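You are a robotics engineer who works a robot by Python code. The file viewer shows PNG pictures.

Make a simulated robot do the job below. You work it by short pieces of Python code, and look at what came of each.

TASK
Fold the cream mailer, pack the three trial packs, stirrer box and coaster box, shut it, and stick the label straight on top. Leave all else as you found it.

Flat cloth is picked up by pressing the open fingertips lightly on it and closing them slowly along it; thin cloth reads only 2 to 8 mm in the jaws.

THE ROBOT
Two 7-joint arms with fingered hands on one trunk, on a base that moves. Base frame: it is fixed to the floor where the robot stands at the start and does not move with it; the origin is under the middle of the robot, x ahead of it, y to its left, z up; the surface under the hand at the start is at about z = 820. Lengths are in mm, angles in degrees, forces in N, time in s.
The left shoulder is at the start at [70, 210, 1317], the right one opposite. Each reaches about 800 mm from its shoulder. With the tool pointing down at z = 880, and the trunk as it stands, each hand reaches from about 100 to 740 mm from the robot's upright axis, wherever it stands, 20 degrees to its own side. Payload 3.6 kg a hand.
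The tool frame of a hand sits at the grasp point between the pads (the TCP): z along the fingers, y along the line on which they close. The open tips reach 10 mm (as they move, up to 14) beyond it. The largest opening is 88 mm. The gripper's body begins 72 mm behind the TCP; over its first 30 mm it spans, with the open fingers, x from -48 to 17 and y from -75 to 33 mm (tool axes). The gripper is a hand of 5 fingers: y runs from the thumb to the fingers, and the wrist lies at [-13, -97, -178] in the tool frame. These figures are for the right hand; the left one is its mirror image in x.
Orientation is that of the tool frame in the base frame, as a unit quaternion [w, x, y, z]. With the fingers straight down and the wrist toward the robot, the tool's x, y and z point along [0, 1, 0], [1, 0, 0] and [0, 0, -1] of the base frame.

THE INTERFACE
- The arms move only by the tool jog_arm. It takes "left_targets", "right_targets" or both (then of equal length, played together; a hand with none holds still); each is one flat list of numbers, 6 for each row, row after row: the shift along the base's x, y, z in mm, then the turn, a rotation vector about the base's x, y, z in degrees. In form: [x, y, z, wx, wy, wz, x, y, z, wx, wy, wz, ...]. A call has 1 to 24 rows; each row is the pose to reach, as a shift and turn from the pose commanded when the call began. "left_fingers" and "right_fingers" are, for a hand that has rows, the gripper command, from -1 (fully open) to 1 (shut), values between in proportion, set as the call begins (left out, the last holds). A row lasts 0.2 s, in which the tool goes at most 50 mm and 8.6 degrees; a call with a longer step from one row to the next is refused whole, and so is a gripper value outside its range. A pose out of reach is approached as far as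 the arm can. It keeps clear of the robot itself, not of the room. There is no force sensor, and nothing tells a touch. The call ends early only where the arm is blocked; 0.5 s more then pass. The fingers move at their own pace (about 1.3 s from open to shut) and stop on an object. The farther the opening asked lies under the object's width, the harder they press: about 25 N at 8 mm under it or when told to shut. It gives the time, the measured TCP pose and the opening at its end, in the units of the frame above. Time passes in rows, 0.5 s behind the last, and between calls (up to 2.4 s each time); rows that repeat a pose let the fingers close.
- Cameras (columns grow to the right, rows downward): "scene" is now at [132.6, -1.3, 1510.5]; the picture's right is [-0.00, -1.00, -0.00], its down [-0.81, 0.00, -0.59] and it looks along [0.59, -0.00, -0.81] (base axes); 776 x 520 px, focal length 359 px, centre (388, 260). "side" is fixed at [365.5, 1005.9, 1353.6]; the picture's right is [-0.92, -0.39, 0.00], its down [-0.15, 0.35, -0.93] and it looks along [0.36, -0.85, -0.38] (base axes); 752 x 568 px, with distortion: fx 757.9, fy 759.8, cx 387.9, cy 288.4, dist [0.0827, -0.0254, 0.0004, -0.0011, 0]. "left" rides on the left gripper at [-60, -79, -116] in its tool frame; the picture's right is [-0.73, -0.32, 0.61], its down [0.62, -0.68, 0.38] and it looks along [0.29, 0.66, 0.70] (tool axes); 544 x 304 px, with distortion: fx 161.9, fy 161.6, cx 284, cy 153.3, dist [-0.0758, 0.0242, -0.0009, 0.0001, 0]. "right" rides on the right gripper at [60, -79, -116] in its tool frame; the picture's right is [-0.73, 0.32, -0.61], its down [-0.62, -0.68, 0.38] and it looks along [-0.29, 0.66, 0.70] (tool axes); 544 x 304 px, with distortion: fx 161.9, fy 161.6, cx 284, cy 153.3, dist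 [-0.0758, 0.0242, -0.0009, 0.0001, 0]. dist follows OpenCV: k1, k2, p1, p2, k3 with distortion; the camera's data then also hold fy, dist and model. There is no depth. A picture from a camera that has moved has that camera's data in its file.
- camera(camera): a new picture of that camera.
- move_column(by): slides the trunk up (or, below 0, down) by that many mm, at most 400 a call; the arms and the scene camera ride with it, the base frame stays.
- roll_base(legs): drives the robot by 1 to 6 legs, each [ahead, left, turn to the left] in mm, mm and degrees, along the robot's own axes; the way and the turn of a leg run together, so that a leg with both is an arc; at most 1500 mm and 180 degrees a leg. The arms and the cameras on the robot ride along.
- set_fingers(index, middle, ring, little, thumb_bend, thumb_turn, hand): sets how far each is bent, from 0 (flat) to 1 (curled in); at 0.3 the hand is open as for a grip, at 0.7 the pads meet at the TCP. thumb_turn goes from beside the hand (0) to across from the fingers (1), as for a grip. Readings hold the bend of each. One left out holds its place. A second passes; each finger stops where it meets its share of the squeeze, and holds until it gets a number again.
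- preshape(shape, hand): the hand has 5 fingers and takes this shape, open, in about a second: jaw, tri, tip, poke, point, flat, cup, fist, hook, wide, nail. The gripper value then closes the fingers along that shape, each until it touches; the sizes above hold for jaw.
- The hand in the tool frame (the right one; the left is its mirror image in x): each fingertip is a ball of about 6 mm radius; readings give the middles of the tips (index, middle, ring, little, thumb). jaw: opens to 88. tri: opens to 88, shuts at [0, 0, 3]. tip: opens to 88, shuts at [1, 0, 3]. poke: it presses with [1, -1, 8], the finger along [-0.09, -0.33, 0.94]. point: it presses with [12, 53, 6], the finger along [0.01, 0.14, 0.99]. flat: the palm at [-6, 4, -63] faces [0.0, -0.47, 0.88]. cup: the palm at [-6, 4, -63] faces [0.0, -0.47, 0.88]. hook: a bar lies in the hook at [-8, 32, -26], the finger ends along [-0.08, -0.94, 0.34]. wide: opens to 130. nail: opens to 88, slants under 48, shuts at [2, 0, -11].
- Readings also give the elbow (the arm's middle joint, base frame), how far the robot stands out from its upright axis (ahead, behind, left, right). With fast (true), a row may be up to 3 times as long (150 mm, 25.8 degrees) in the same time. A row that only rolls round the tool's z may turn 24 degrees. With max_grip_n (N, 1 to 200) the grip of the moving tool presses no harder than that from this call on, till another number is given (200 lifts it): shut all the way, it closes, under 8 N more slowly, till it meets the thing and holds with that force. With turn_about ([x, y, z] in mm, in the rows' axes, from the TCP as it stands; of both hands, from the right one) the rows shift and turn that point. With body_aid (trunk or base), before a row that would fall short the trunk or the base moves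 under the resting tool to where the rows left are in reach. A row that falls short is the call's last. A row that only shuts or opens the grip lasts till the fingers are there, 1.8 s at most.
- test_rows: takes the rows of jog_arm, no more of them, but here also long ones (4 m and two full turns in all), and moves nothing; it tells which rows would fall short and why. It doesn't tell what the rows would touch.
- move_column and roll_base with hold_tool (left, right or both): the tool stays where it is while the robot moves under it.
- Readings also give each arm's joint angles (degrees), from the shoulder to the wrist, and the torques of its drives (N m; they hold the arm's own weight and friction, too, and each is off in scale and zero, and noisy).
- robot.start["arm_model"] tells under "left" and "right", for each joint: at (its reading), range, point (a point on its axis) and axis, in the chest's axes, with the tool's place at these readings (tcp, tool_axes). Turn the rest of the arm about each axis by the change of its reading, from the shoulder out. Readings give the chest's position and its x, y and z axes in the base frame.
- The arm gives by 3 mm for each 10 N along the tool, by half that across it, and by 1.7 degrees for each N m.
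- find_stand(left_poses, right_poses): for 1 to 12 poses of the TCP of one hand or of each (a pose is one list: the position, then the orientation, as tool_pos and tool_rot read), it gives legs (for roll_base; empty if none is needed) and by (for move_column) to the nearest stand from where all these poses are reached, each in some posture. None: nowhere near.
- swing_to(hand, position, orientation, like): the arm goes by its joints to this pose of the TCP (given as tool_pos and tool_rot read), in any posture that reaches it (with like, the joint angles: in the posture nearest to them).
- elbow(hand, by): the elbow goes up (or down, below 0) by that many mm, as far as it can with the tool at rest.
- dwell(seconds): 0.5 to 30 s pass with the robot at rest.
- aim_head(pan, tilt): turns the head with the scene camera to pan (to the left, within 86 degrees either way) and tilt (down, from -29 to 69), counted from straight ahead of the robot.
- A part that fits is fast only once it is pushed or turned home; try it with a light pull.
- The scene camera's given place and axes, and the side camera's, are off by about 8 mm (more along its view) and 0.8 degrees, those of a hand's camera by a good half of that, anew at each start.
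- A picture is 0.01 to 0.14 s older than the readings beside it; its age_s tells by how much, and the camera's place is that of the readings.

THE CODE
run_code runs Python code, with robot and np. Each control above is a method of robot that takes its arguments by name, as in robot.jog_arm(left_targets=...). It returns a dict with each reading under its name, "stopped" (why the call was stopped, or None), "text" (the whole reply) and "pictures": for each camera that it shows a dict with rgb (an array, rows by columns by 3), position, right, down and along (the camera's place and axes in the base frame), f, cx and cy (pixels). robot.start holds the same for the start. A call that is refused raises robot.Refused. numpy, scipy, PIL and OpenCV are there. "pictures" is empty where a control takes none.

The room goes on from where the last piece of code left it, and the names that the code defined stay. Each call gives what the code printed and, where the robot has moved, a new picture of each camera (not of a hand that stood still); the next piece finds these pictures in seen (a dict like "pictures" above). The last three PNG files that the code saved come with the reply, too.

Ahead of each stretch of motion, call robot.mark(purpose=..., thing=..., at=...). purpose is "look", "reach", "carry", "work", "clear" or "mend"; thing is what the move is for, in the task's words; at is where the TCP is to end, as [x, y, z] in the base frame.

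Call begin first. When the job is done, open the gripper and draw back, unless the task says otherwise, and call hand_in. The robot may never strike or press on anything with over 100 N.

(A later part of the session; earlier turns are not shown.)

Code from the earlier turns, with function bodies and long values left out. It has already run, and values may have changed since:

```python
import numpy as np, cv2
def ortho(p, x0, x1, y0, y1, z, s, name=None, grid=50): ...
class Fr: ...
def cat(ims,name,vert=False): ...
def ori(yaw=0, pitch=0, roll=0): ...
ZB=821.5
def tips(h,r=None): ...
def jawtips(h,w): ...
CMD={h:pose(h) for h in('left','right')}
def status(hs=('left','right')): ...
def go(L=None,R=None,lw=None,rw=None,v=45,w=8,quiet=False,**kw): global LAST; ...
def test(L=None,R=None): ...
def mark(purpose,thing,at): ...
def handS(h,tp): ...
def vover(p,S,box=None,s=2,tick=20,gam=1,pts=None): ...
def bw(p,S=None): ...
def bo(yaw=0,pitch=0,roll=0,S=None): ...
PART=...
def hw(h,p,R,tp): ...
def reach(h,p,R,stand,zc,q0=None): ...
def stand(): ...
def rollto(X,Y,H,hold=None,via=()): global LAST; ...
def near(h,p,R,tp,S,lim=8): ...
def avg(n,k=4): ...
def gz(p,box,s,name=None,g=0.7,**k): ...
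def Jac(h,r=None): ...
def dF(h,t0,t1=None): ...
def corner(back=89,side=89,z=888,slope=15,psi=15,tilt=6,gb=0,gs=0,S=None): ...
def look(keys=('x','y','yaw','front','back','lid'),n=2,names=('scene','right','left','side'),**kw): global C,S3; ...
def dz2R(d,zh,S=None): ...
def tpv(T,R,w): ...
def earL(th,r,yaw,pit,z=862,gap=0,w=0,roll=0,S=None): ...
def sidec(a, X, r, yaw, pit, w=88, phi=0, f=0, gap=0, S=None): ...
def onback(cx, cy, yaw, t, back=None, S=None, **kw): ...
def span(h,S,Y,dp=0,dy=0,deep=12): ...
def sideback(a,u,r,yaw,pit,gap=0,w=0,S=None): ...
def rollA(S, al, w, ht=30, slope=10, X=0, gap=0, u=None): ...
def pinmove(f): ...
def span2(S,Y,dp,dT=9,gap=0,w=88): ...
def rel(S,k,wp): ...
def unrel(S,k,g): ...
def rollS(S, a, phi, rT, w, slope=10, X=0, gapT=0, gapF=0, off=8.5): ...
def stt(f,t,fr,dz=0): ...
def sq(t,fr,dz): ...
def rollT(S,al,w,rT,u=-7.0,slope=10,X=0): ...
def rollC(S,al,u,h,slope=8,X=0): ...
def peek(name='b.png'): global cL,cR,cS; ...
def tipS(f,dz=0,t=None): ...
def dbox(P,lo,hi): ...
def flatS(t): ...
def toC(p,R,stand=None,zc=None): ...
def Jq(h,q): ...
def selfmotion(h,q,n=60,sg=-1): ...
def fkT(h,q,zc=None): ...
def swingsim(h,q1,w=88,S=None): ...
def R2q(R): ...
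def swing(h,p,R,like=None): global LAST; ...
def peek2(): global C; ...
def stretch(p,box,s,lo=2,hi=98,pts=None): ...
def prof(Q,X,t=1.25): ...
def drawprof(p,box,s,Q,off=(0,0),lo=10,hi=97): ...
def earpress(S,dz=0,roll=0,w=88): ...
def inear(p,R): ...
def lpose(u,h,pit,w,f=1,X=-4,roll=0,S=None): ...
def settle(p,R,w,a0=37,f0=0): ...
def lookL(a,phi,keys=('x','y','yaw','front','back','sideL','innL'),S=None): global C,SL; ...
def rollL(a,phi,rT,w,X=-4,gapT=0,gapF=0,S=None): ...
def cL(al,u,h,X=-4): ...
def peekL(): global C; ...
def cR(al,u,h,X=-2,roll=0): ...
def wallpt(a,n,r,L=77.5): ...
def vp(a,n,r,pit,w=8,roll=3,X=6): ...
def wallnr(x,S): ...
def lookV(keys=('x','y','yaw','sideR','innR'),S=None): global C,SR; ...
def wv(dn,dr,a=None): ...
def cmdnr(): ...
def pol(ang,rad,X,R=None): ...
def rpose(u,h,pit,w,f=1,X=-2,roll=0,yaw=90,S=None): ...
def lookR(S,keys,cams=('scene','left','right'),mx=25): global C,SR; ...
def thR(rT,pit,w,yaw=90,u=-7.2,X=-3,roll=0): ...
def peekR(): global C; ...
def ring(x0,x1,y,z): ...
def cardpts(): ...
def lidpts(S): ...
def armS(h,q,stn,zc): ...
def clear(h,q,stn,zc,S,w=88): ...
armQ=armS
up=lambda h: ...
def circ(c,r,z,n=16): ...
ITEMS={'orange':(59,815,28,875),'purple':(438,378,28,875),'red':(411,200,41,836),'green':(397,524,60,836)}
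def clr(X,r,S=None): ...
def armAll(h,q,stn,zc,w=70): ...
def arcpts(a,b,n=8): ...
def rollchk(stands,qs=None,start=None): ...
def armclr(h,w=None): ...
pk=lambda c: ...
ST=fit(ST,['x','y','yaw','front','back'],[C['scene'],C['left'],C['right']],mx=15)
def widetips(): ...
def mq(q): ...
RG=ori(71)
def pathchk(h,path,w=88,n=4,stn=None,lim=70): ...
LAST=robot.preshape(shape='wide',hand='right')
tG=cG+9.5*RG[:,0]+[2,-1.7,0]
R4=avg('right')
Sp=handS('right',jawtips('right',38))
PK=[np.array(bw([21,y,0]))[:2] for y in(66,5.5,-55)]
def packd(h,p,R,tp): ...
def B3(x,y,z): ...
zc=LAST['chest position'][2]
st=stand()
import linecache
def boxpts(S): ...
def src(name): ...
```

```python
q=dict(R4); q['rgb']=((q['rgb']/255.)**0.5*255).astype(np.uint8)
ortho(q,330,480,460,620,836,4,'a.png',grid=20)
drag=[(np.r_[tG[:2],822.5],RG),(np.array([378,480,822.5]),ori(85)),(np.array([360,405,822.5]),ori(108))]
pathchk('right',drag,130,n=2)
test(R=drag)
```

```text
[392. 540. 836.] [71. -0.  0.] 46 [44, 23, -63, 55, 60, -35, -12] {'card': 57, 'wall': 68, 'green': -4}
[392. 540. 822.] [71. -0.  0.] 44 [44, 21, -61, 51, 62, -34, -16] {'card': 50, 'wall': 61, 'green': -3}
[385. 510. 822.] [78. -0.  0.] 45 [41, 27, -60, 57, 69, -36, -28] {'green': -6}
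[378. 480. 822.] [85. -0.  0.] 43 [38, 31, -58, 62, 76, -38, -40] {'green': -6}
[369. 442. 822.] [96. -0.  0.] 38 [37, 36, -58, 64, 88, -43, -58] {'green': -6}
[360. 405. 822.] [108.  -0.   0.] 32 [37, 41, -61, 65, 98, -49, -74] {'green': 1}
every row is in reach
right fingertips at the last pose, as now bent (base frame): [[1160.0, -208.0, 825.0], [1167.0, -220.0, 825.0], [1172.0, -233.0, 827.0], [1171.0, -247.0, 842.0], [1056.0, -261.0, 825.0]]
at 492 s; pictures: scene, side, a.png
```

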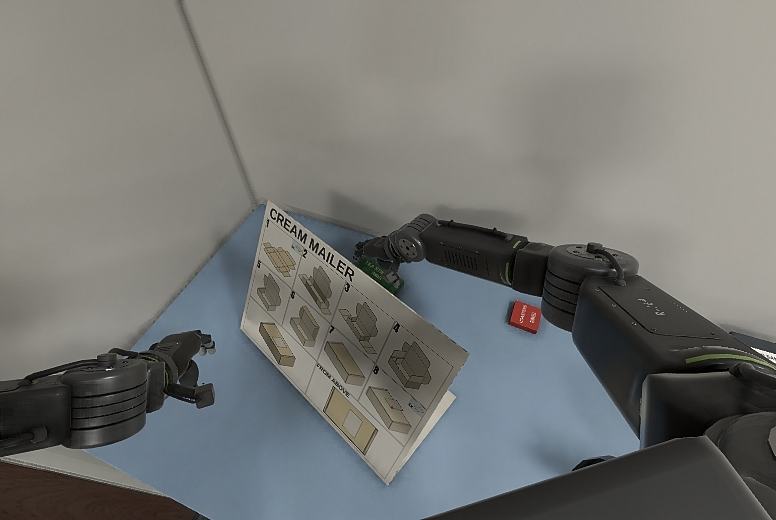

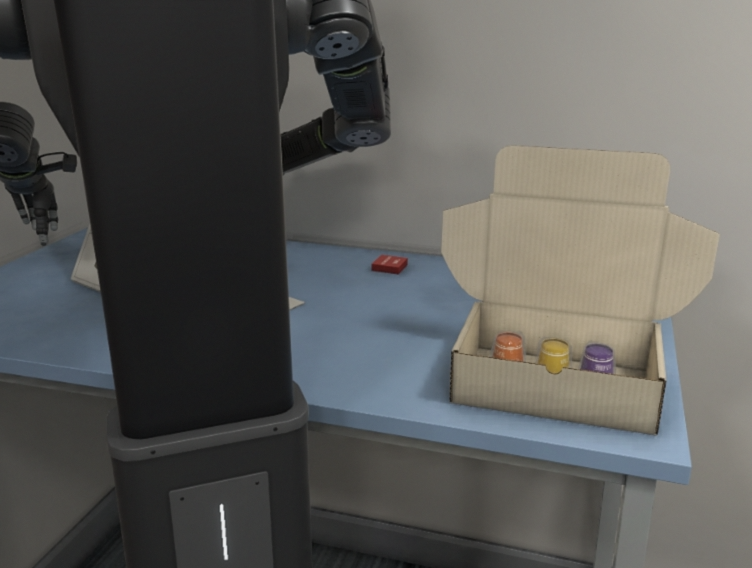

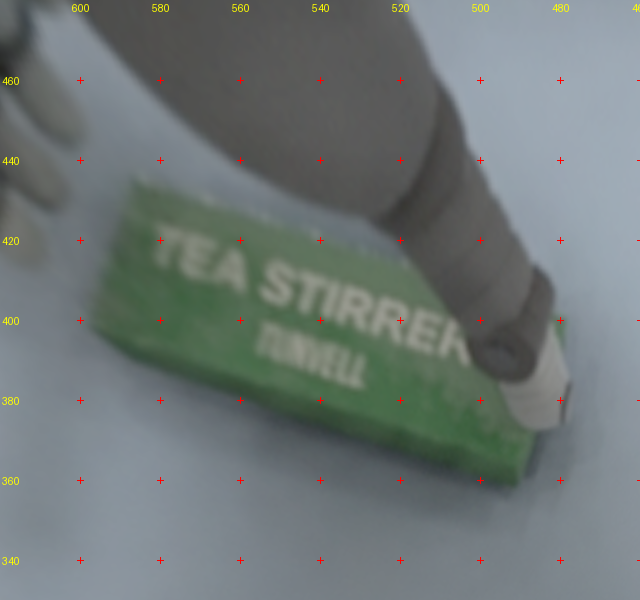

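```python
mark('mend','stirrer box',[360,405,821])
go(R=[(np.r_[tG[:2],846],RG),(np.r_[tG[:2],843],RG,3),(np.r_[tG[:2],820.5],RG,12)],rw=88,max_grip_n=200); print(tips('right').round(1))
go(R=[CMD['right']]*2,rw=108*88/130,max_grip_n=10); print(tips('right').round(1))
go(R=[(np.array([378,480,820.5]),ori(85)),(np.array([360,405,820.5]),ori(108))],v=20,w=6); print(tips('right').round(1))
```

```text
right p [391.1 541.6 820.5] ypr [71. -0.  0.] err [-0.9  1.2  0. ] [0. 0. 0.] w 129.4 q [51, 24, -80, 52, 71, -27, -9]
[[408.2 609.4 832.7]
 [422.8 605.7 832. ]
 [436.6 601.2 835.3]
 [448.4 590.9 851.5]
 [368.4 474.3 834.1]]
right p [391.3 541.6 820.6] ypr [71.  -0.3  0.1] err [-0.7  1.2  0.1] [-0.2  0.1  0. ] w 126.1 q [51, 24, -80, 52, 71, -27, -9]
[[407.9 605.  828.7]
 [422.4 603.  829.6]
 [434.2 595.6 829.4]
 [445.4 586.2 845.3]
 [370.2 477.7 831.6]]
right p [359.5 404.9 821.6] ypr [108.   -0.3  -0. ] err [-0.5 -0.1  1.1] [-0.2 -0.1 -0. ] w 123.5 q [41, 42, -69, 66, 102, -45, -74]
[[334.6 465.5 830.4]
 [348.2 469.8 829. ]
 [363.  472.8 829.4]
 [376.5 469.3 843.2]
 [379.6 340.3 830.5]]
at 497 s; pictures: scene, right, side
```

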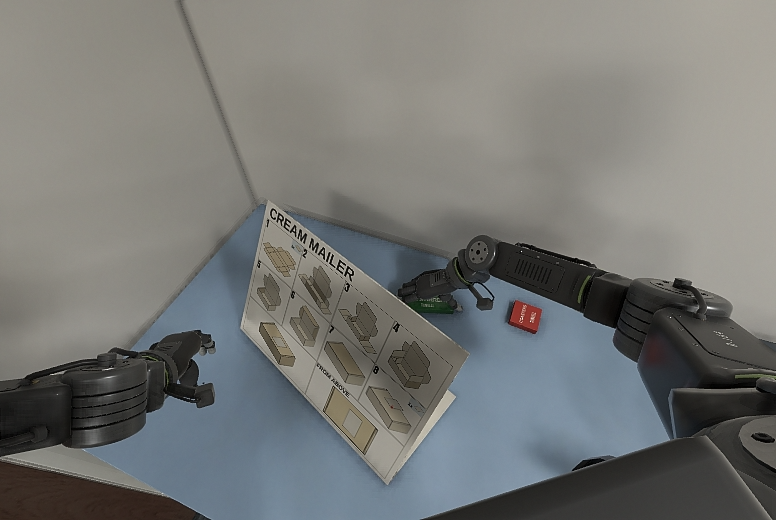

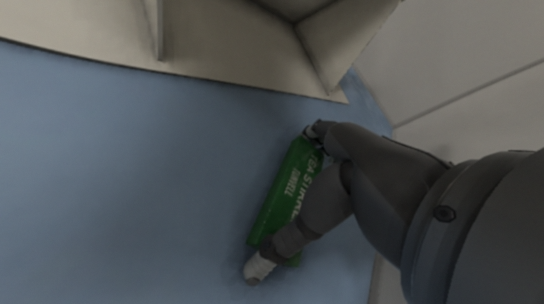

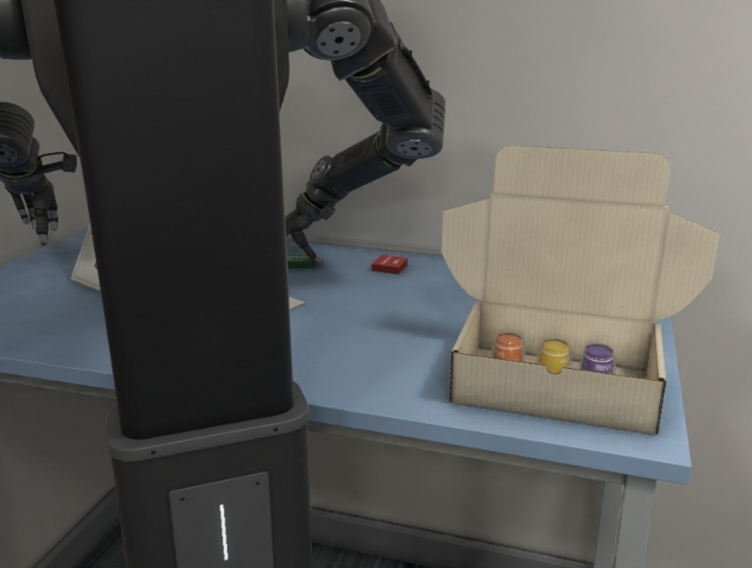

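```python
ITEMS['green']=(368,408,10,836)
cG=np.array([368.5,407.8,828]); RG2=ori(18)
pth=[(np.array([360,405,850.]),ori(108)),(np.array([368,408,865.]),ori(63)),(np.array([368,408,868.]),RG2),(np.array([368,408,831.]),RG2)]
pathchk('right',pth,130,n=2); test(R=pth)
D_=avg('side'); gz(D_,(270,170,370,280),8,'a.png',g=0.6,pts=tips('right'))
```

```text
[360. 405. 835.] [108.  -0.   0.] 33 [38, 43, -62, 68, 98, -48, -71] {'green': 41}
[360. 405. 850.] [108.  -0.   0.] 33 [40, 45, -64, 71, 98, -48, -69] {'green': 48}
[364. 406. 858.] [86. -0.  0.] 43 [33, 48, -59, 83, 77, -38, -33] {'green': 54}
[368. 408. 865.] [63. -0.  0.] 45 [32, 50, -61, 91, 45, -36, 15] {'green': 58}
[368. 408. 866.] [41. -0.  0.] 34 [34, 50, -67, 96, 22, -47, 56] {'wall': 68, 'green': 54}
[368. 408. 868.] [18. -0.  0.] 18 [46, 47, -83, 97, 16, -63, 89] {'card': 57, 'wall': 65, 'green': 61}
[368. 408. 850.] [18. -0.  0.] 20 [40, 45, -77, 94, 13, -61, 86] {'card': 63, 'wall': 67, 'green': 51}
[368. 408. 831.] [18. -0.  0.] 21 [34, 42, -71, 90, 10, -60, 83] {'card': 65, 'green': 34}
every row is in reach
right fingertips at the last pose, as now bent (base frame): [[1144.0, -302.0, 840.0], [1131.0, -307.0, 839.0], [1117.0, -313.0, 839.0], [1103.0, -311.0, 853.0], [1085.0, -183.0, 840.0]]
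at 497 s; pictures: scene, side, a.png
```

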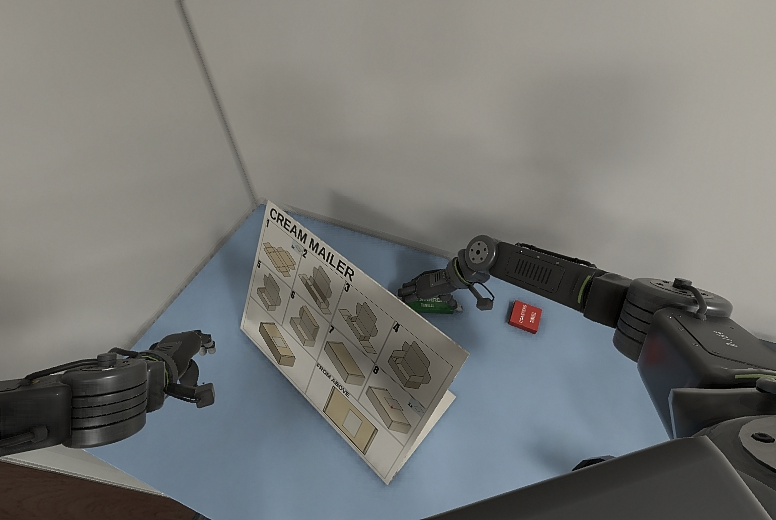

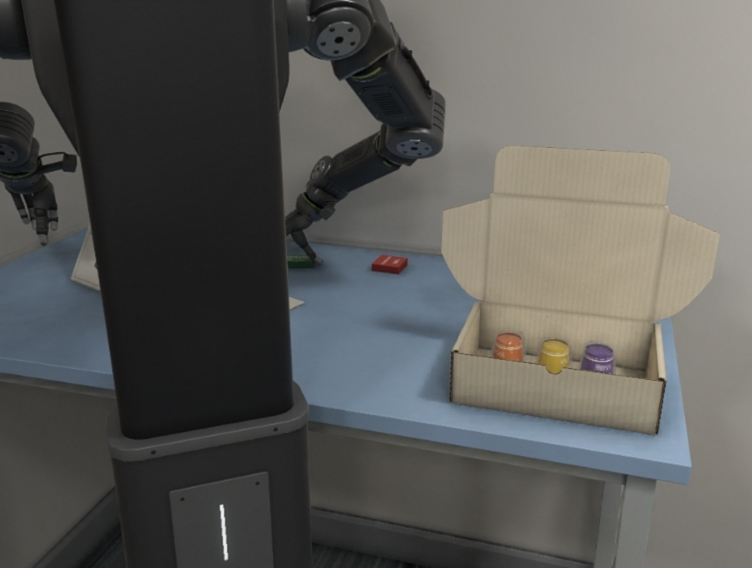

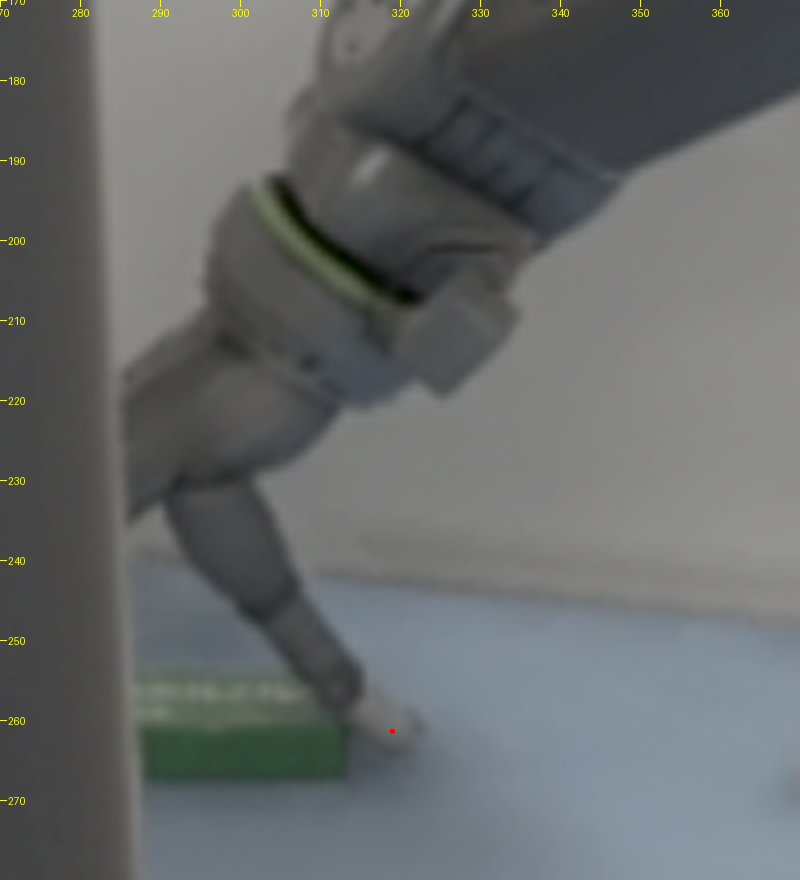

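```python
mark('reach','stirrer box',[368,408,831])
go(R=[(np.array([360,405,835.]),ori(108),14),(np.array([362,405,855.]),ori(104),20),(np.array([368,406,866.]),ori(63)),(np.array([368,406,868.]),ori(20))],rw=88,max_grip_n=200,w=8.4)
LAST=robot.preshape(shape='tip',hand='right'); print(LAST['right_fingertips'],LAST['right_width'],LAST['right_bend']); print(armclr('right'))
R2=avg('right'); D_=avg('side'); S_=avg('scene')
q=dict(R2); q['rgb']=((q['rgb']/255.)**0.5*255).astype(np.uint8)
cat([gz(R2,(200,100,360,300),4,g=0.5,pts=tips('right')),ortho(q,300,440,330,490,836,4,grid=20),gz(S_,(370,220,490,340),6,g=0.6,pts=tips('right'))],'a.png')
```

```text
right p [367.8 406.6 867.9] ypr [19.9 -0.1 -0.1] err [-0.2  0.6 -0.1] [-0.1  0.1 -0.1] w 129.4 q [26, 42, -54, 98, 10, -66, 70]
[[-0.7, 49.7, 1.6], [-6.3, -2.3, -37.9], [-20.8, -4.6, -44.5], [-30.5, -5.9, -45.8], [1.1, -51.1, 1.7]] 88.2 [0.3, 0.92, 0.93, 0.91, 0.28, 0.97]
{'card': 46, 'box': 68, 'green': 43}
at 501 s; pictures: scene, right, side, a.png
```

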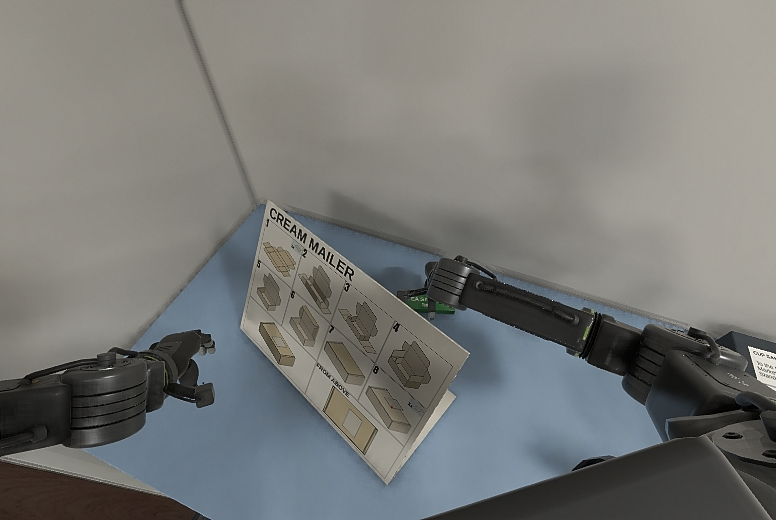

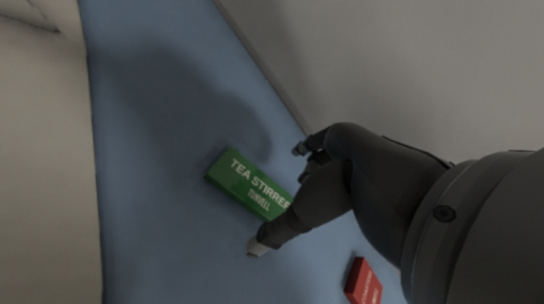

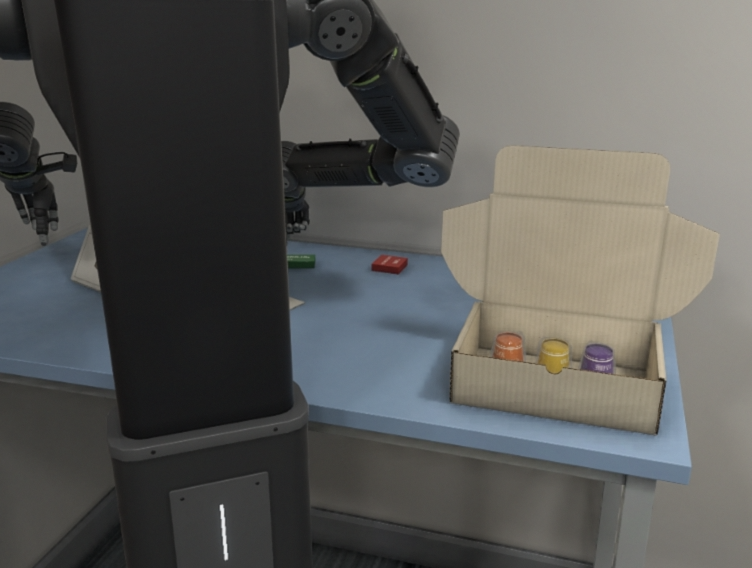

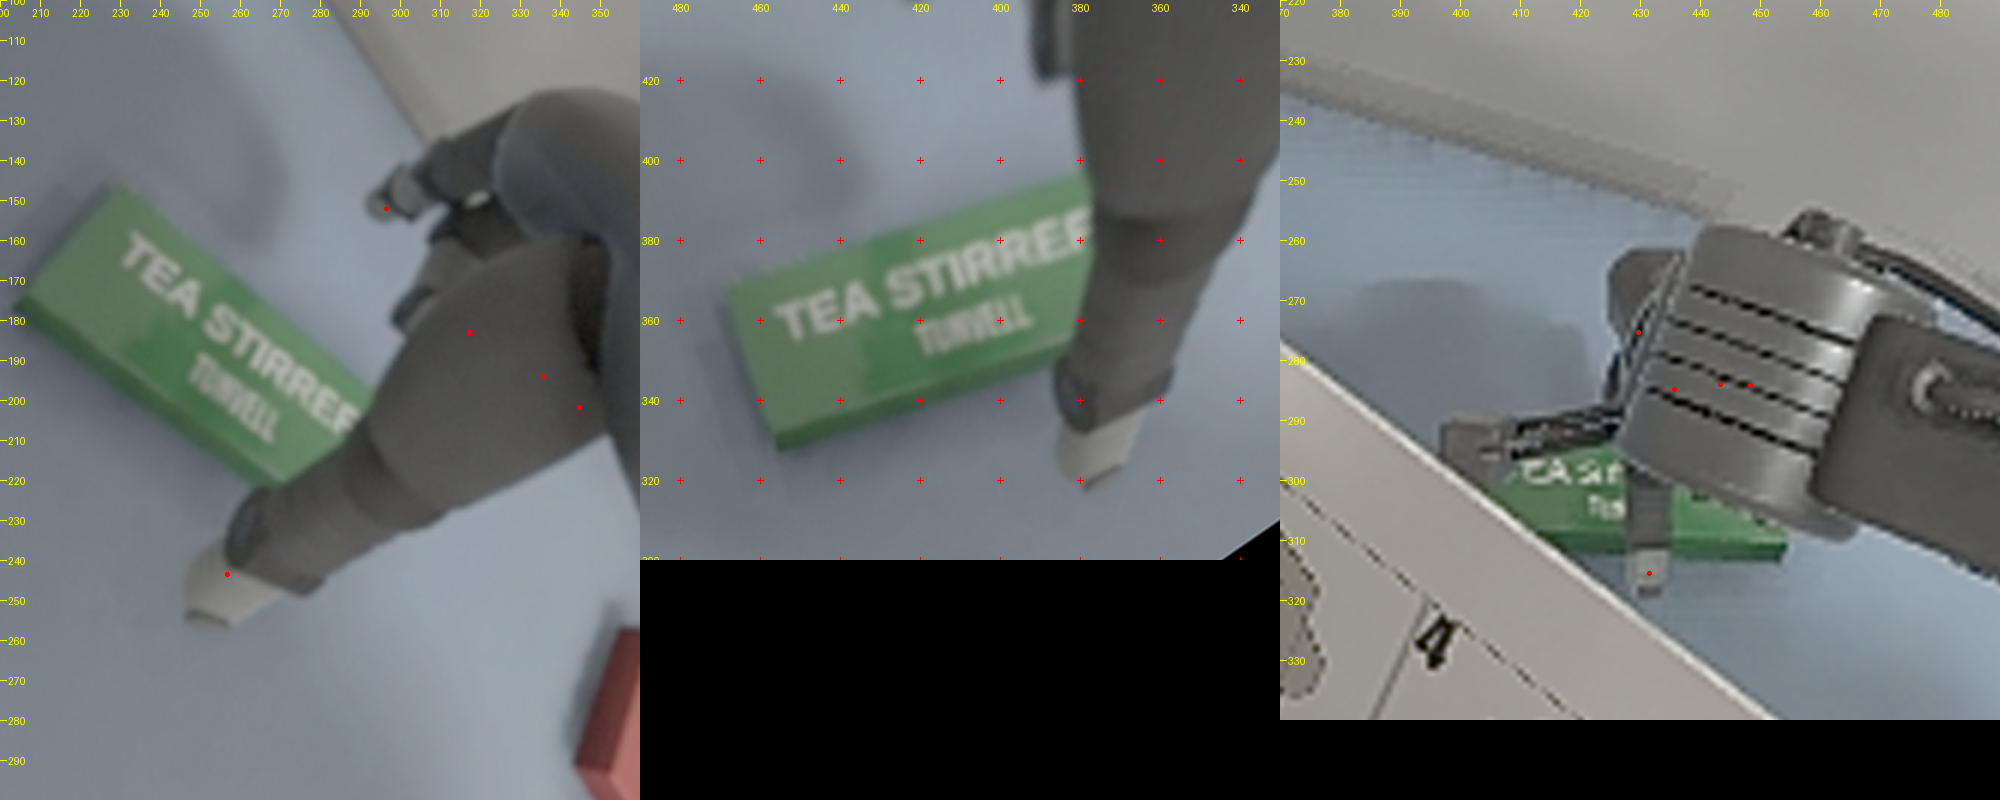

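```python
RG2=ori(18.3); tG2=np.array([368.3,408.0,832.])
go(R=[(tG2+[0,0,18],RG2,18),(tG2,RG2,10)],rw=58); print(tips('right').round(1))
go(R=[CMD['right']]*2,rw=0,max_grip_n=14); print(LAST['right_fingertips'])
mark('carry','stirrer box',B3(-36,-28,14))
go(R=[(tG2+[0,0,12],RG2,8),(tG2+[3,-10,45],RG2,18)]); print(LAST['right_fingertips'])
R3=avg('right'); D_=avg('side')
cat([gz(R3,(200,100,360,300),4,g=0.5,pts=tips('right')),gz(D_,(270,170,370,280),7,g=0.6,pts=tips('right'))],'a.png')
```

```text
right p [367.4 407.3 830.7] ypr [18.3  0.1 -0.4] err [-0.9 -0.7 -1.3] [-0.3 -0.3 -0. ] w 58.5 q [24, 38, -55, 91, 6, -62, 72]
[[400.9 418.3 828.3]
 [366.5 399.8 870. ]
 [368.  385.1 877.5]
 [370.2 376.5 882.9]
 [332.8 396.6 828.2]]
right p [367.4 407.3 830.8] ypr [18.3  0.2 -0.3] err [-0.9 -0.7 -1.2] [-0.2 -0.3 -0. ] w 33.1 q [24, 38, -55, 91, 6, -62, 72]
[[1.1, 21.5, 3.0], [-6.7, -2.9, -45.7], [-20.8, -6.2, -51.8], [-29.9, -6.0, -56.2], [-0.7, -25.1, 3.2]]
right p [372.7 400.  876.2] ypr [18.3  0.3 -0.3] err [ 1.4  2.  -0.8] [-0.2 -0.4 -0. ] w 33.0 q [26, 43, -54, 100, 10, -67, 71]
[[-0.6, 21.1, 3.0], [-7.7, -1.9, -50.0], [-20.7, -4.4, -55.1], [-31.1, -5.6, -59.2], [-0.7, -25.1, 3.2]]
at 506 s; pictures: scene, right, side, a.png
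```

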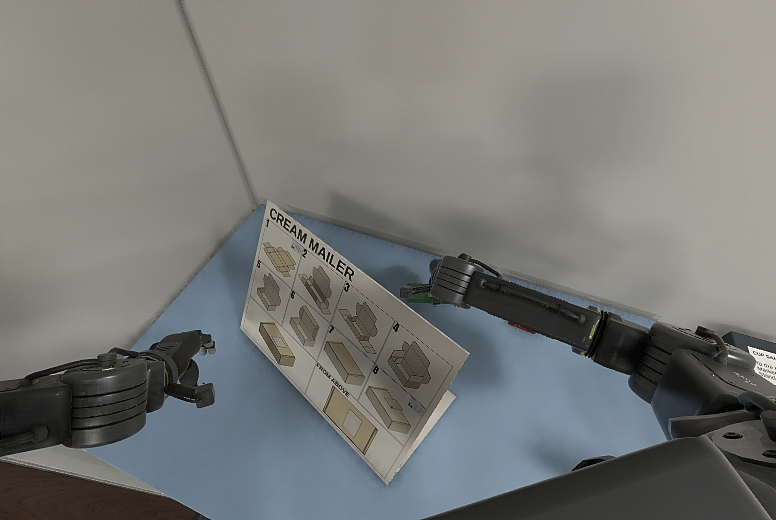

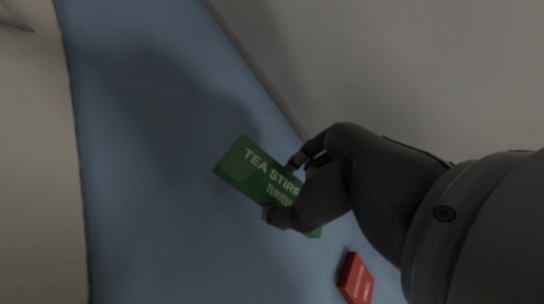

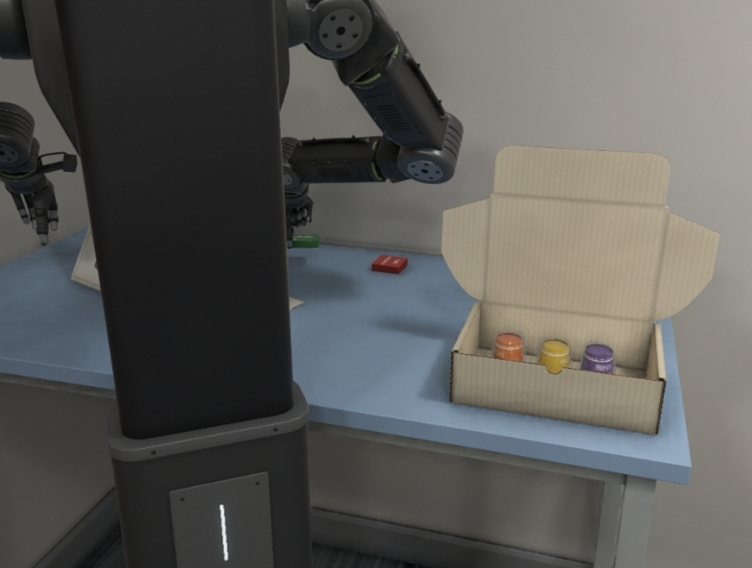

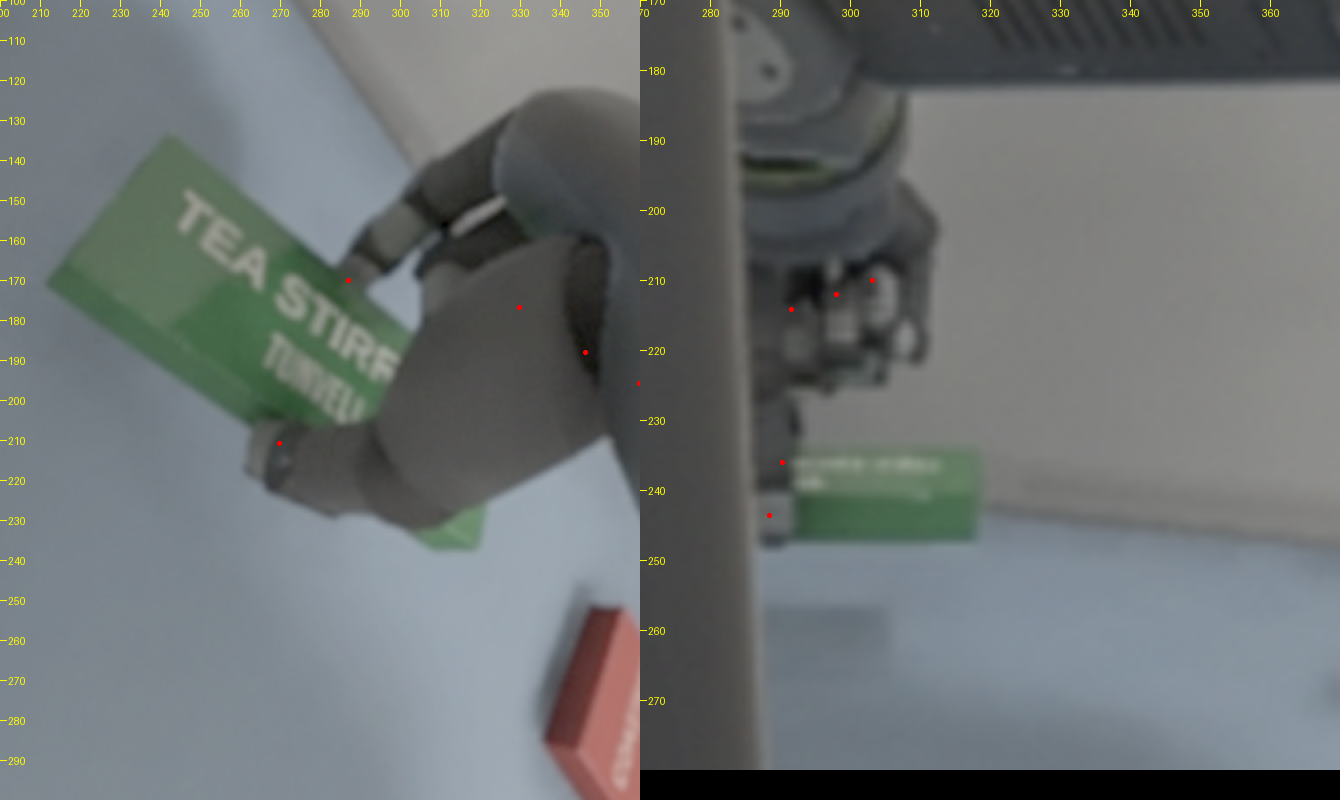

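```python
pPG=B3(-36,-28,14); pPR=B3(-36,74,14); pRed=np.array([412.5,204.5,832.])
def ev(p,Rr,s_,q0s,w=50):
    best=None
    for q0_ in q0s:
        m,q=reach('right',p,Rr,s_,1319,q0=q0_)
        if best is None or m>best[0]: best=(m,q)
    m,q=best; A,J,_,_=armQ('right',q,s_,1319); c=clr(A[:,:3],A[:,3])
    return f"{m:.0f} {q} box{c['box']} card{c['card']}"
qs=[[0,50,-40,110,60,-50,-30],[-20,60,-30,100,60,-50,-60],[10,60,-60,120,-10,-50,90]]
for s_ in [(-255,285,37),(-255,250,25),(-280,250,15),(-280,220,20),(-300,200,10),(-350,250,10),(-400,230,10),(-430,200,0)]:
    lc=clr(*armAll('left',LAST['left_joint angles'],s_,1319,60))['card']
    print(s_,'leftcard',lc,'\n  G0',ev(pPG,bo(0),s_,qs),'\n  red',ev(pRed,ori(-4),s_,qs[2:]),'| red86',ev(pRed,ori(86),s_,qs[:1]),'\n  R-90',ev(pPR,bo(-90),s_,qs),'| R90',ev(pPR,bo(90),s_,qs[:2]))
```

```text
(-255, 285, 37) leftcard 192 
  G0 5 [-43, 76, -85, 89, 115, 76, 11] box63 card303 
  red 32 [23, 58, -53, 79, 20, -49, 83] box4 card155 | red86 23 [30, 49, -37, 40, 107, -58, -90] box46 card196 
  R-90 11 [-5, 82, -95, 122, 14, -70, -148] box16 card298 | R90 28 [-23, 86, -94, 92, 58, 53, -31] box24 card302
(-255, 250, 25) leftcard 99 
  G0 16 [-23, 87, -90, 103, 116, 65, -6] box76 card356 
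  red 30 [42, 39, -68, 67, 21, -51, 77] box-13 card155 | red86 -4 [52, 23, -41, 13, 94, -61, -98] box82 card168 
  R-90 0 [41, 75, -129, 126, 23, -81, -157] box32 card306 | R90 40 [-12, 92, -84, 104, 41, 30, -19] box65 card356
(-280, 250, 15) leftcard 56 
  G0 33 [-11, 92, -84, 107, 118, 48, -18] box77 card405 
  red 37 [50, 17, -66, 40, 22, -44, 61] box38 card134 | red86 -38 [56, 12, -40, 11, 85, -53, -97] box71 card171 
  R-90 0 [65, 64, -144, 124, 33, -81, -163] box58 card305 | R90 -3 [-66, 88, -7, 102, 164, -24, -145] box74 card405
(-280, 220, 20) leftcard 78 
  G0 25 [-15, 90, -86, 110, 121, 56, -19] box77 card405 
  red 34 [48, 22, -66, 46, 21, -47, 67] box15 card145 | red86 -30 [55, 15, -41, 11, 88, -53, -95] box59 card182 
  R-90 0 [64, 60, -147, 125, 35, -81, -154] box25 card306 | R90 -10 [71, 95, -147, 110, 164, -17, -143] box73 card405
(-300, 200, 10) leftcard 27 
  G0 30 [-7, 89, -76, 114, 134, 42, -41] box78 card464 
  red -23 [57, -4, -67, 11, 23, -30, 56] box67 card121 | red86 -67 [57, 2, -31, 11, 70, -46, -93] box48 card189 
  R-90 0 [-27, -20, 16, 121, -46, -81, 80] box77 card302 | R90 37 [-18, 80, -41, 107, 118, -26, -99] box79 card464
(-350, 250, 10) leftcard 84 
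  G0 33 [-4, 90, -72, 104, 131, 29, -35] box77 card473 
  red -48 [56, 0, -43, 11, 8, -25, 45] box77 card107 | red86 -96 [57, 5, -21, 11, 63, -45, -97] box51 card164 
  R-90 2 [-14, -19, 29, 114, -43, -79, 69] box73 card303 | R90 35 [-25, 72, -19, 94, 115, -46, -103] box78 card473
(-400, 230, 10) leftcard 118 
  G0 42 [-7, 86, -57, 102, -29, -24, 124] box77 card521 
  red -90 [57, 0, -42, 11, 4, -22, 49] box62 card121 | red86 -132 [58, 3, -15, 11, 57, -39, -97] box41 card167 
  R-90 2 [-4, -20, 30, 107, -50, -79, 69] box74 card305 | R90 31 [-5, 68, -33, 88, 112, -50, -97] box78 card478
(-430, 200, 0) leftcard 80 
  G0 45 [7, 69, -50, 99, 16, -28, 63] box78 card529 
  red -152 [57, -11, -46, 11, -3, -19, 56] box51 card134 | red86 -186 [58, -9, -20, 11, 56, -32, -95] box23 card172 
  R-90 1 [77, 32, -134, 94, 60, -78, 171] box76 card302 | R90 28 [33, 57, -66, 80, 108, -53, -91] box79 card481
at 506 s; pictures: none, as the robot has not moved
```

```python
Ps=(-430,200,0); F_=Fr(*st)
pk=[(np.array([365,300,915.]),ori(22)),(F_.w([330,-350,960]),ori(st[2]-3))]
pathchk('right',pk,40,n=2); test(R=pk)
m,qk=reach('right',*pk[-1],st,1319,q0=LAST['right_joint angles']); print(qk)
for via in ([],[(-380,260,30)],[(-400,250,28)]):
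    rollchk(via+[Ps],qs={'right':qk})
```

```text
[368. 349. 896.] [20. -0.  0.] 21 [42, 59, -78, 108, 17, -60, 85] {'green': 63}
[365. 300. 915.] [22. -0.  0.] 25 [33, 69, -69, 115, 18, -56, 81] {}
[328. 254. 938.] [27. -0.  0.] 18 [15, 81, -55, 126, 15, -51, 80] {}
[291. 208. 960.] [33. -0.  0.] 9 [12, 96, -62, 135, 5, -41, 91] {}
every row is in reach
right fingertips at the last pose, as now bent (base frame): [[918.0, -208.0, 957.0], [898.0, -195.0, 1010.0], [886.0, -202.0, 1015.0], [877.0, -208.0, 1019.0], [889.0, -173.0, 957.0]]
[12, 96, -62, 135, 5, -41, 91]
{('right', 'box'): (-10, [-297, 231, 18])}
{('left', 'lwall'): (69, [-205, 295, 35]), ('right', 'box'): (7, [-389, 243, 22])}
{('right', 'box'): (12, [-402, 243, 24])}
at 506 s; pictures: scene, side
```

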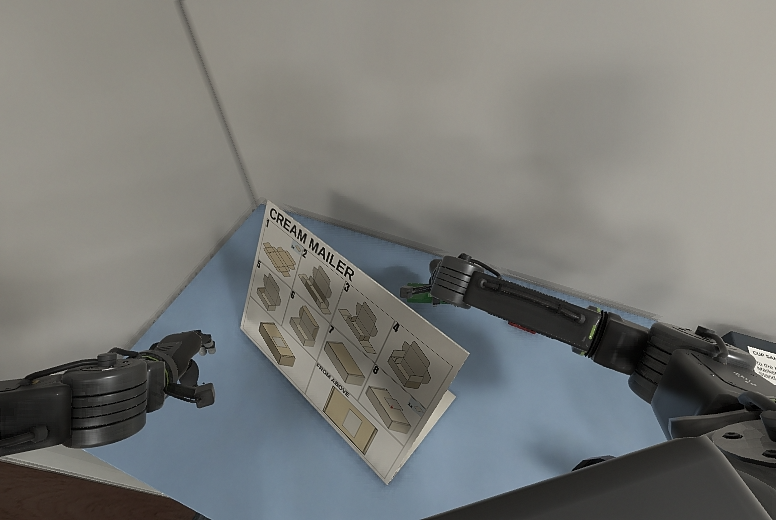

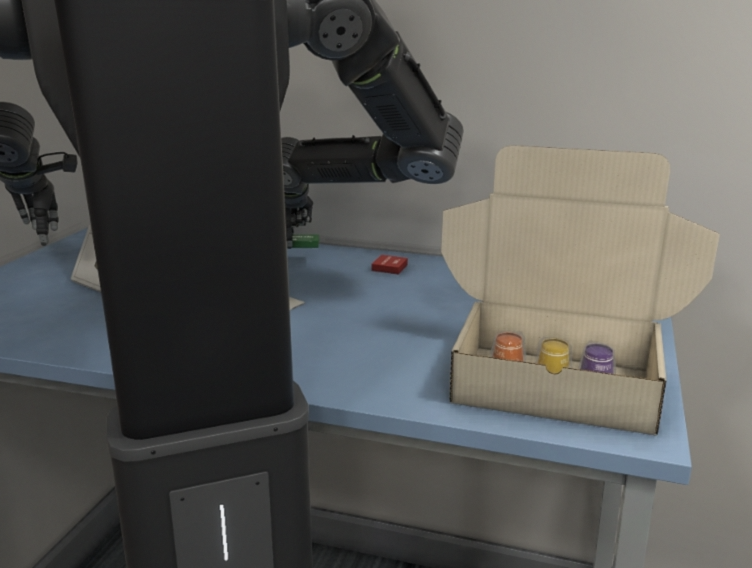

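```python
Ps=(-450,200,0)
pk=[(np.array([365,300,915.]),ori(22)),(F_.w([315,-335,955]),ori(st[2]-3))]
go(R=pk,v=40); print(armclr('right'))
for via in ([(-440,278,35)],[(-460,280,35)]):
    rollchk(via+[Ps])
```

```text
right p [272.4 214.  954.2] ypr [32.5  0.   0.1] err [ 2.   2.6 -0.8] [ 0.1  0.  -0. ] w 33.1 q [-1, 94, -52, 138, 1, -46, 94]
{'card': 78, 'box': 86}
{('left', 'lwall'): (66, [-213, 298, 35]), ('right', 'box'): (46, [-441, 228, 13])}
{('left', 'lwall'): (66, [-216, 298, 35]), ('right', 'box'): (47, [-448, 231, 13])}
at 508 s; pictures: scene, right, side
```

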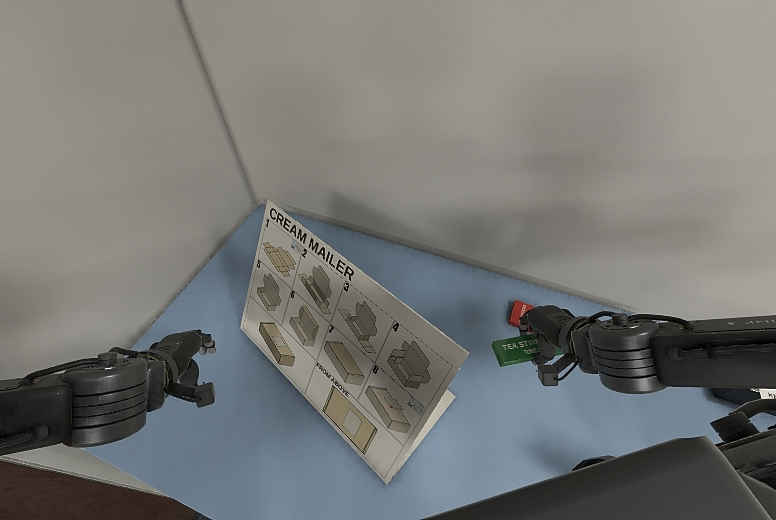

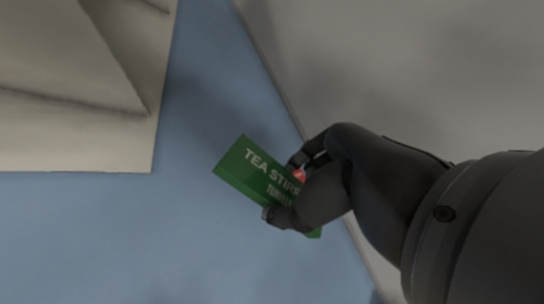

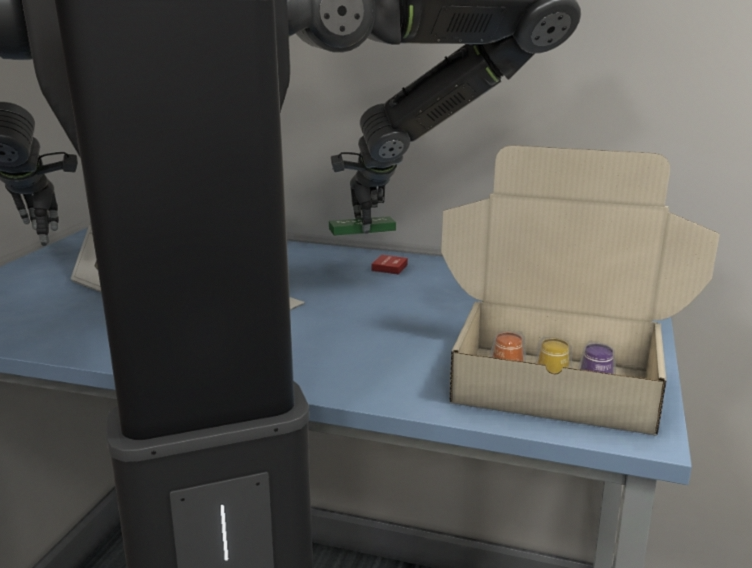

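```python
rollto(*Ps,via=[(-440,278,35)]); st=stand(); status()
LAST=robot.aim_head(pan=-38,tilt=58)
S_=avg('scene'); D_=avg('side'); R2=avg('right')
try:
    cat([vover(S_,ST,(280,130,520,400),3.3) if False else gz(S_,(270,120,540,400),3.3,g=0.7,pts=np.array([B3(x,y,78) for x in(-87,87) for y in(-132.5,132.5)]+[B3(21,y,56) for y in(66,5.5,-55)])),gz(R2,(100,20,400,304),3.3,g=0.6,pts=np.array([B3(x,y,78) for x in(-87,87) for y in(-132.5,132.5)]+[B3(21,y,56) for y in(66,5.5,-55)]))],'a.png')
except Exception as e: print(e)
```

```text
stand [-443.3  199.     0.1] None
left p [-45.5 384.6 965.2] ypr [-5.5  0.   0.2] err [0. 0. 0.] [0. 0. 0.] w 59.9 q [83, 59, -125, 133, 16, -62, 97]
right p [-128.6 -131.4  954.6] ypr [-3.  -0.2  0.1] err [0. 0. 0.] [0. 0. 0.] w 33.3 q [-1, 94, -52, 138, 1, -46, 94]
at 513 s; pictures: scene, right, left, side, a.png
```

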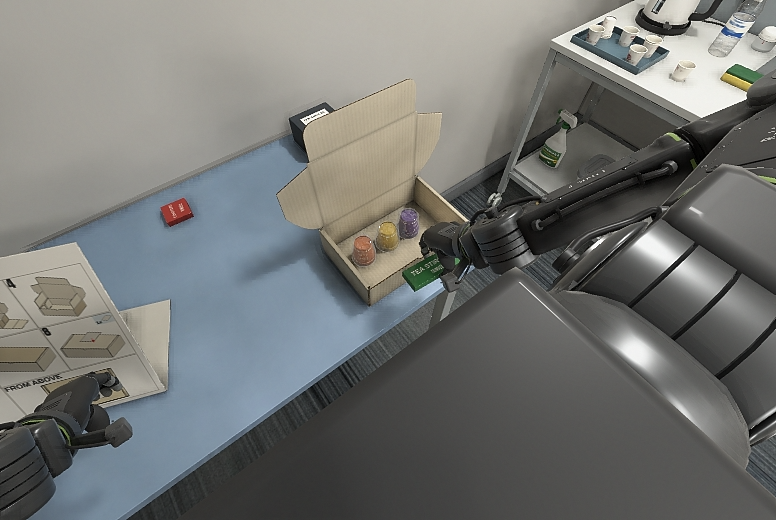

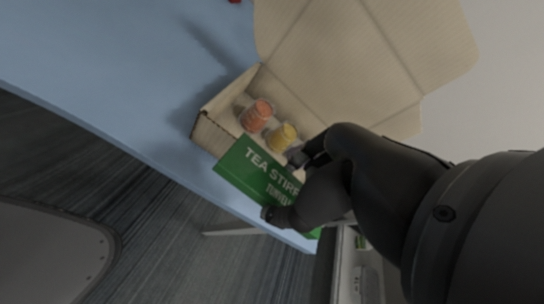

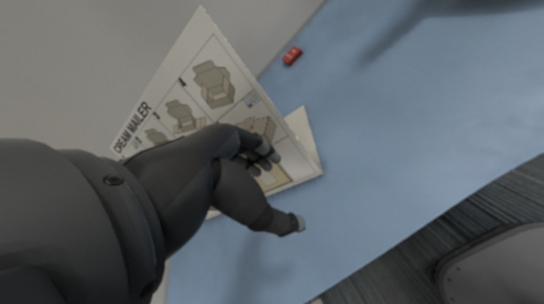

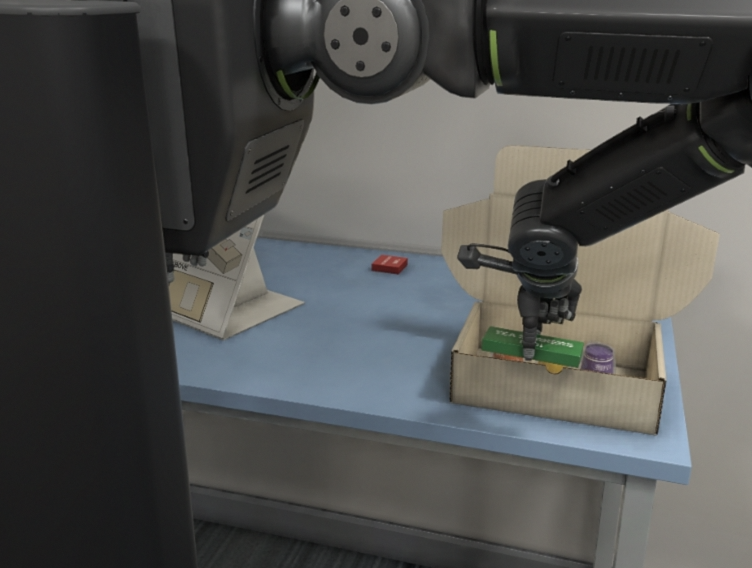

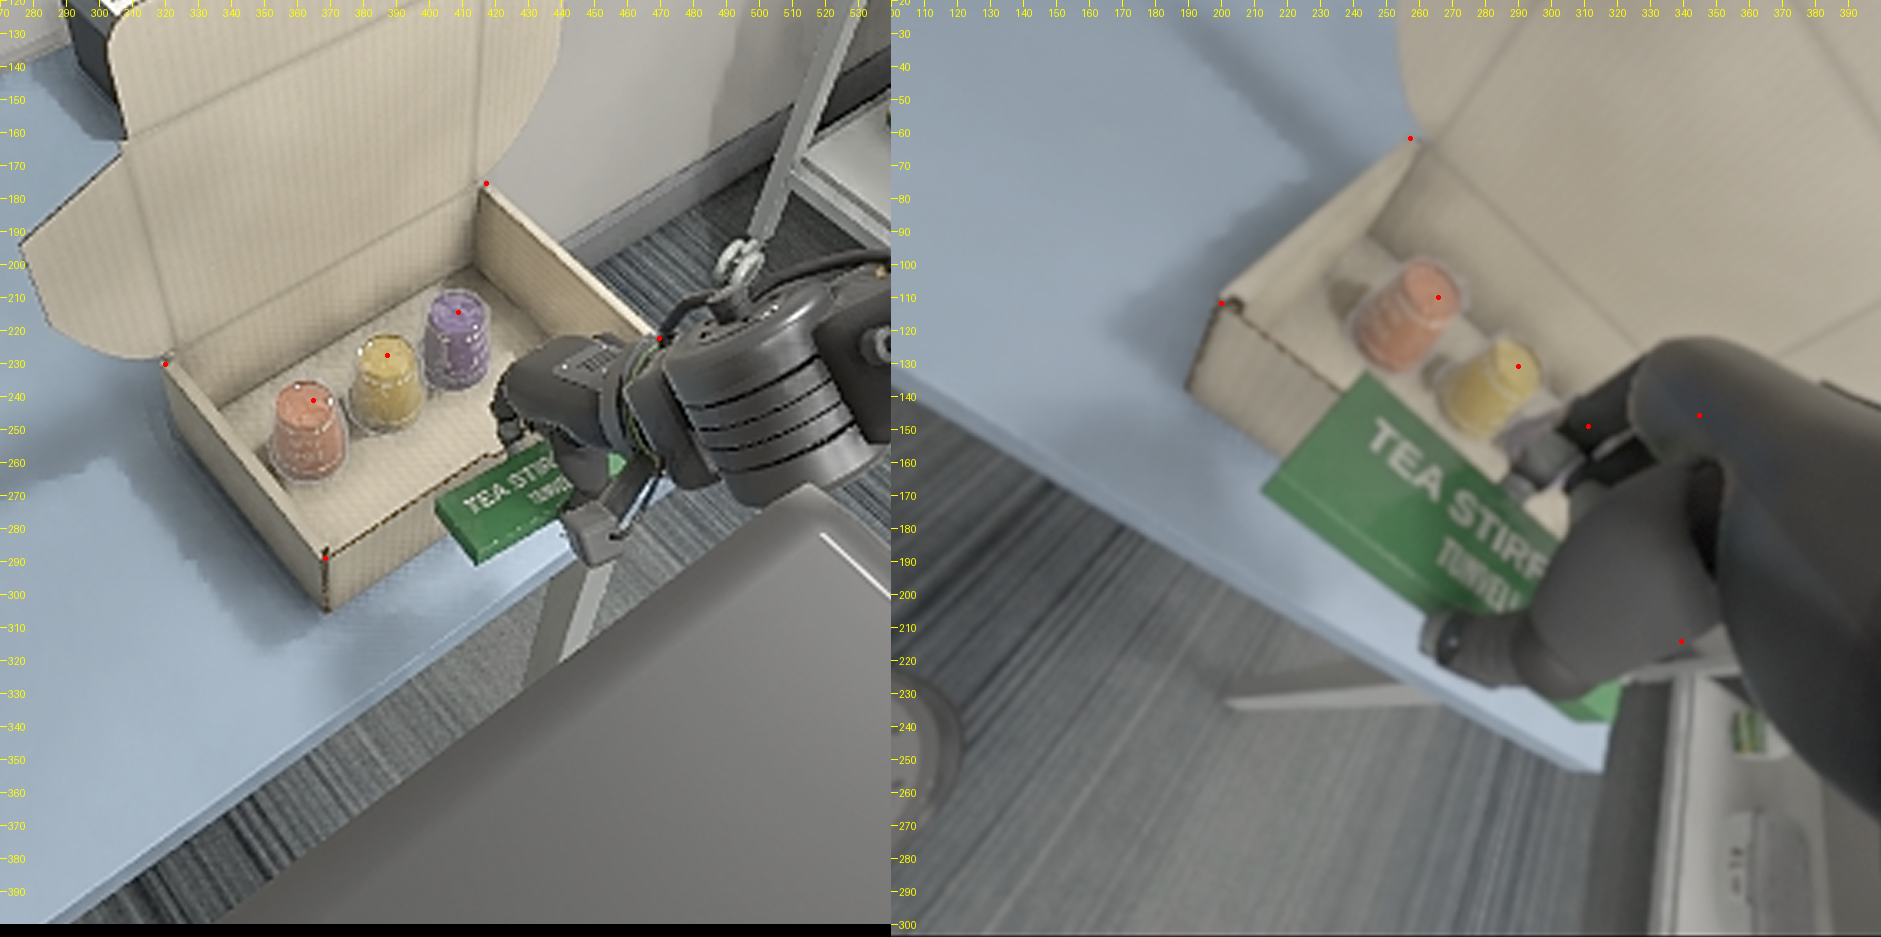

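```python
Rp=bo(0); pPG=B3(-38,-28,13)
go(R=[(pPG+[-10,6,105],Rp,35),(pPG+[0,0,75],Rp,25),(pPG+[0,0,42],Rp,15)],v=35)
R2=avg('right'); S_=avg('scene'); D_=avg('side')
pts=np.array([B3(x,y,78) for x in(-87,87) for y in(-132.5,132.5)]+[B3(21,y,56) for y in(66,5.5,-55)])
cat([gz(R2,(130,60,380,304),3.6,g=0.6,pts=pts),gz(S_,(330,170,490,320),5.5,g=0.7,pts=pts)],'a.png')
```

```text
right p [ -21.7 -180.4  877. ] ypr [-0.2  0.3  0.1] err [0.9 2.2 0.5] [ 0.1 -0.4 -0.1] w 32.5 q [7, 73, -46, 105, 24, -32, 58]
at 516 s; pictures: scene, right, side, a.png
```

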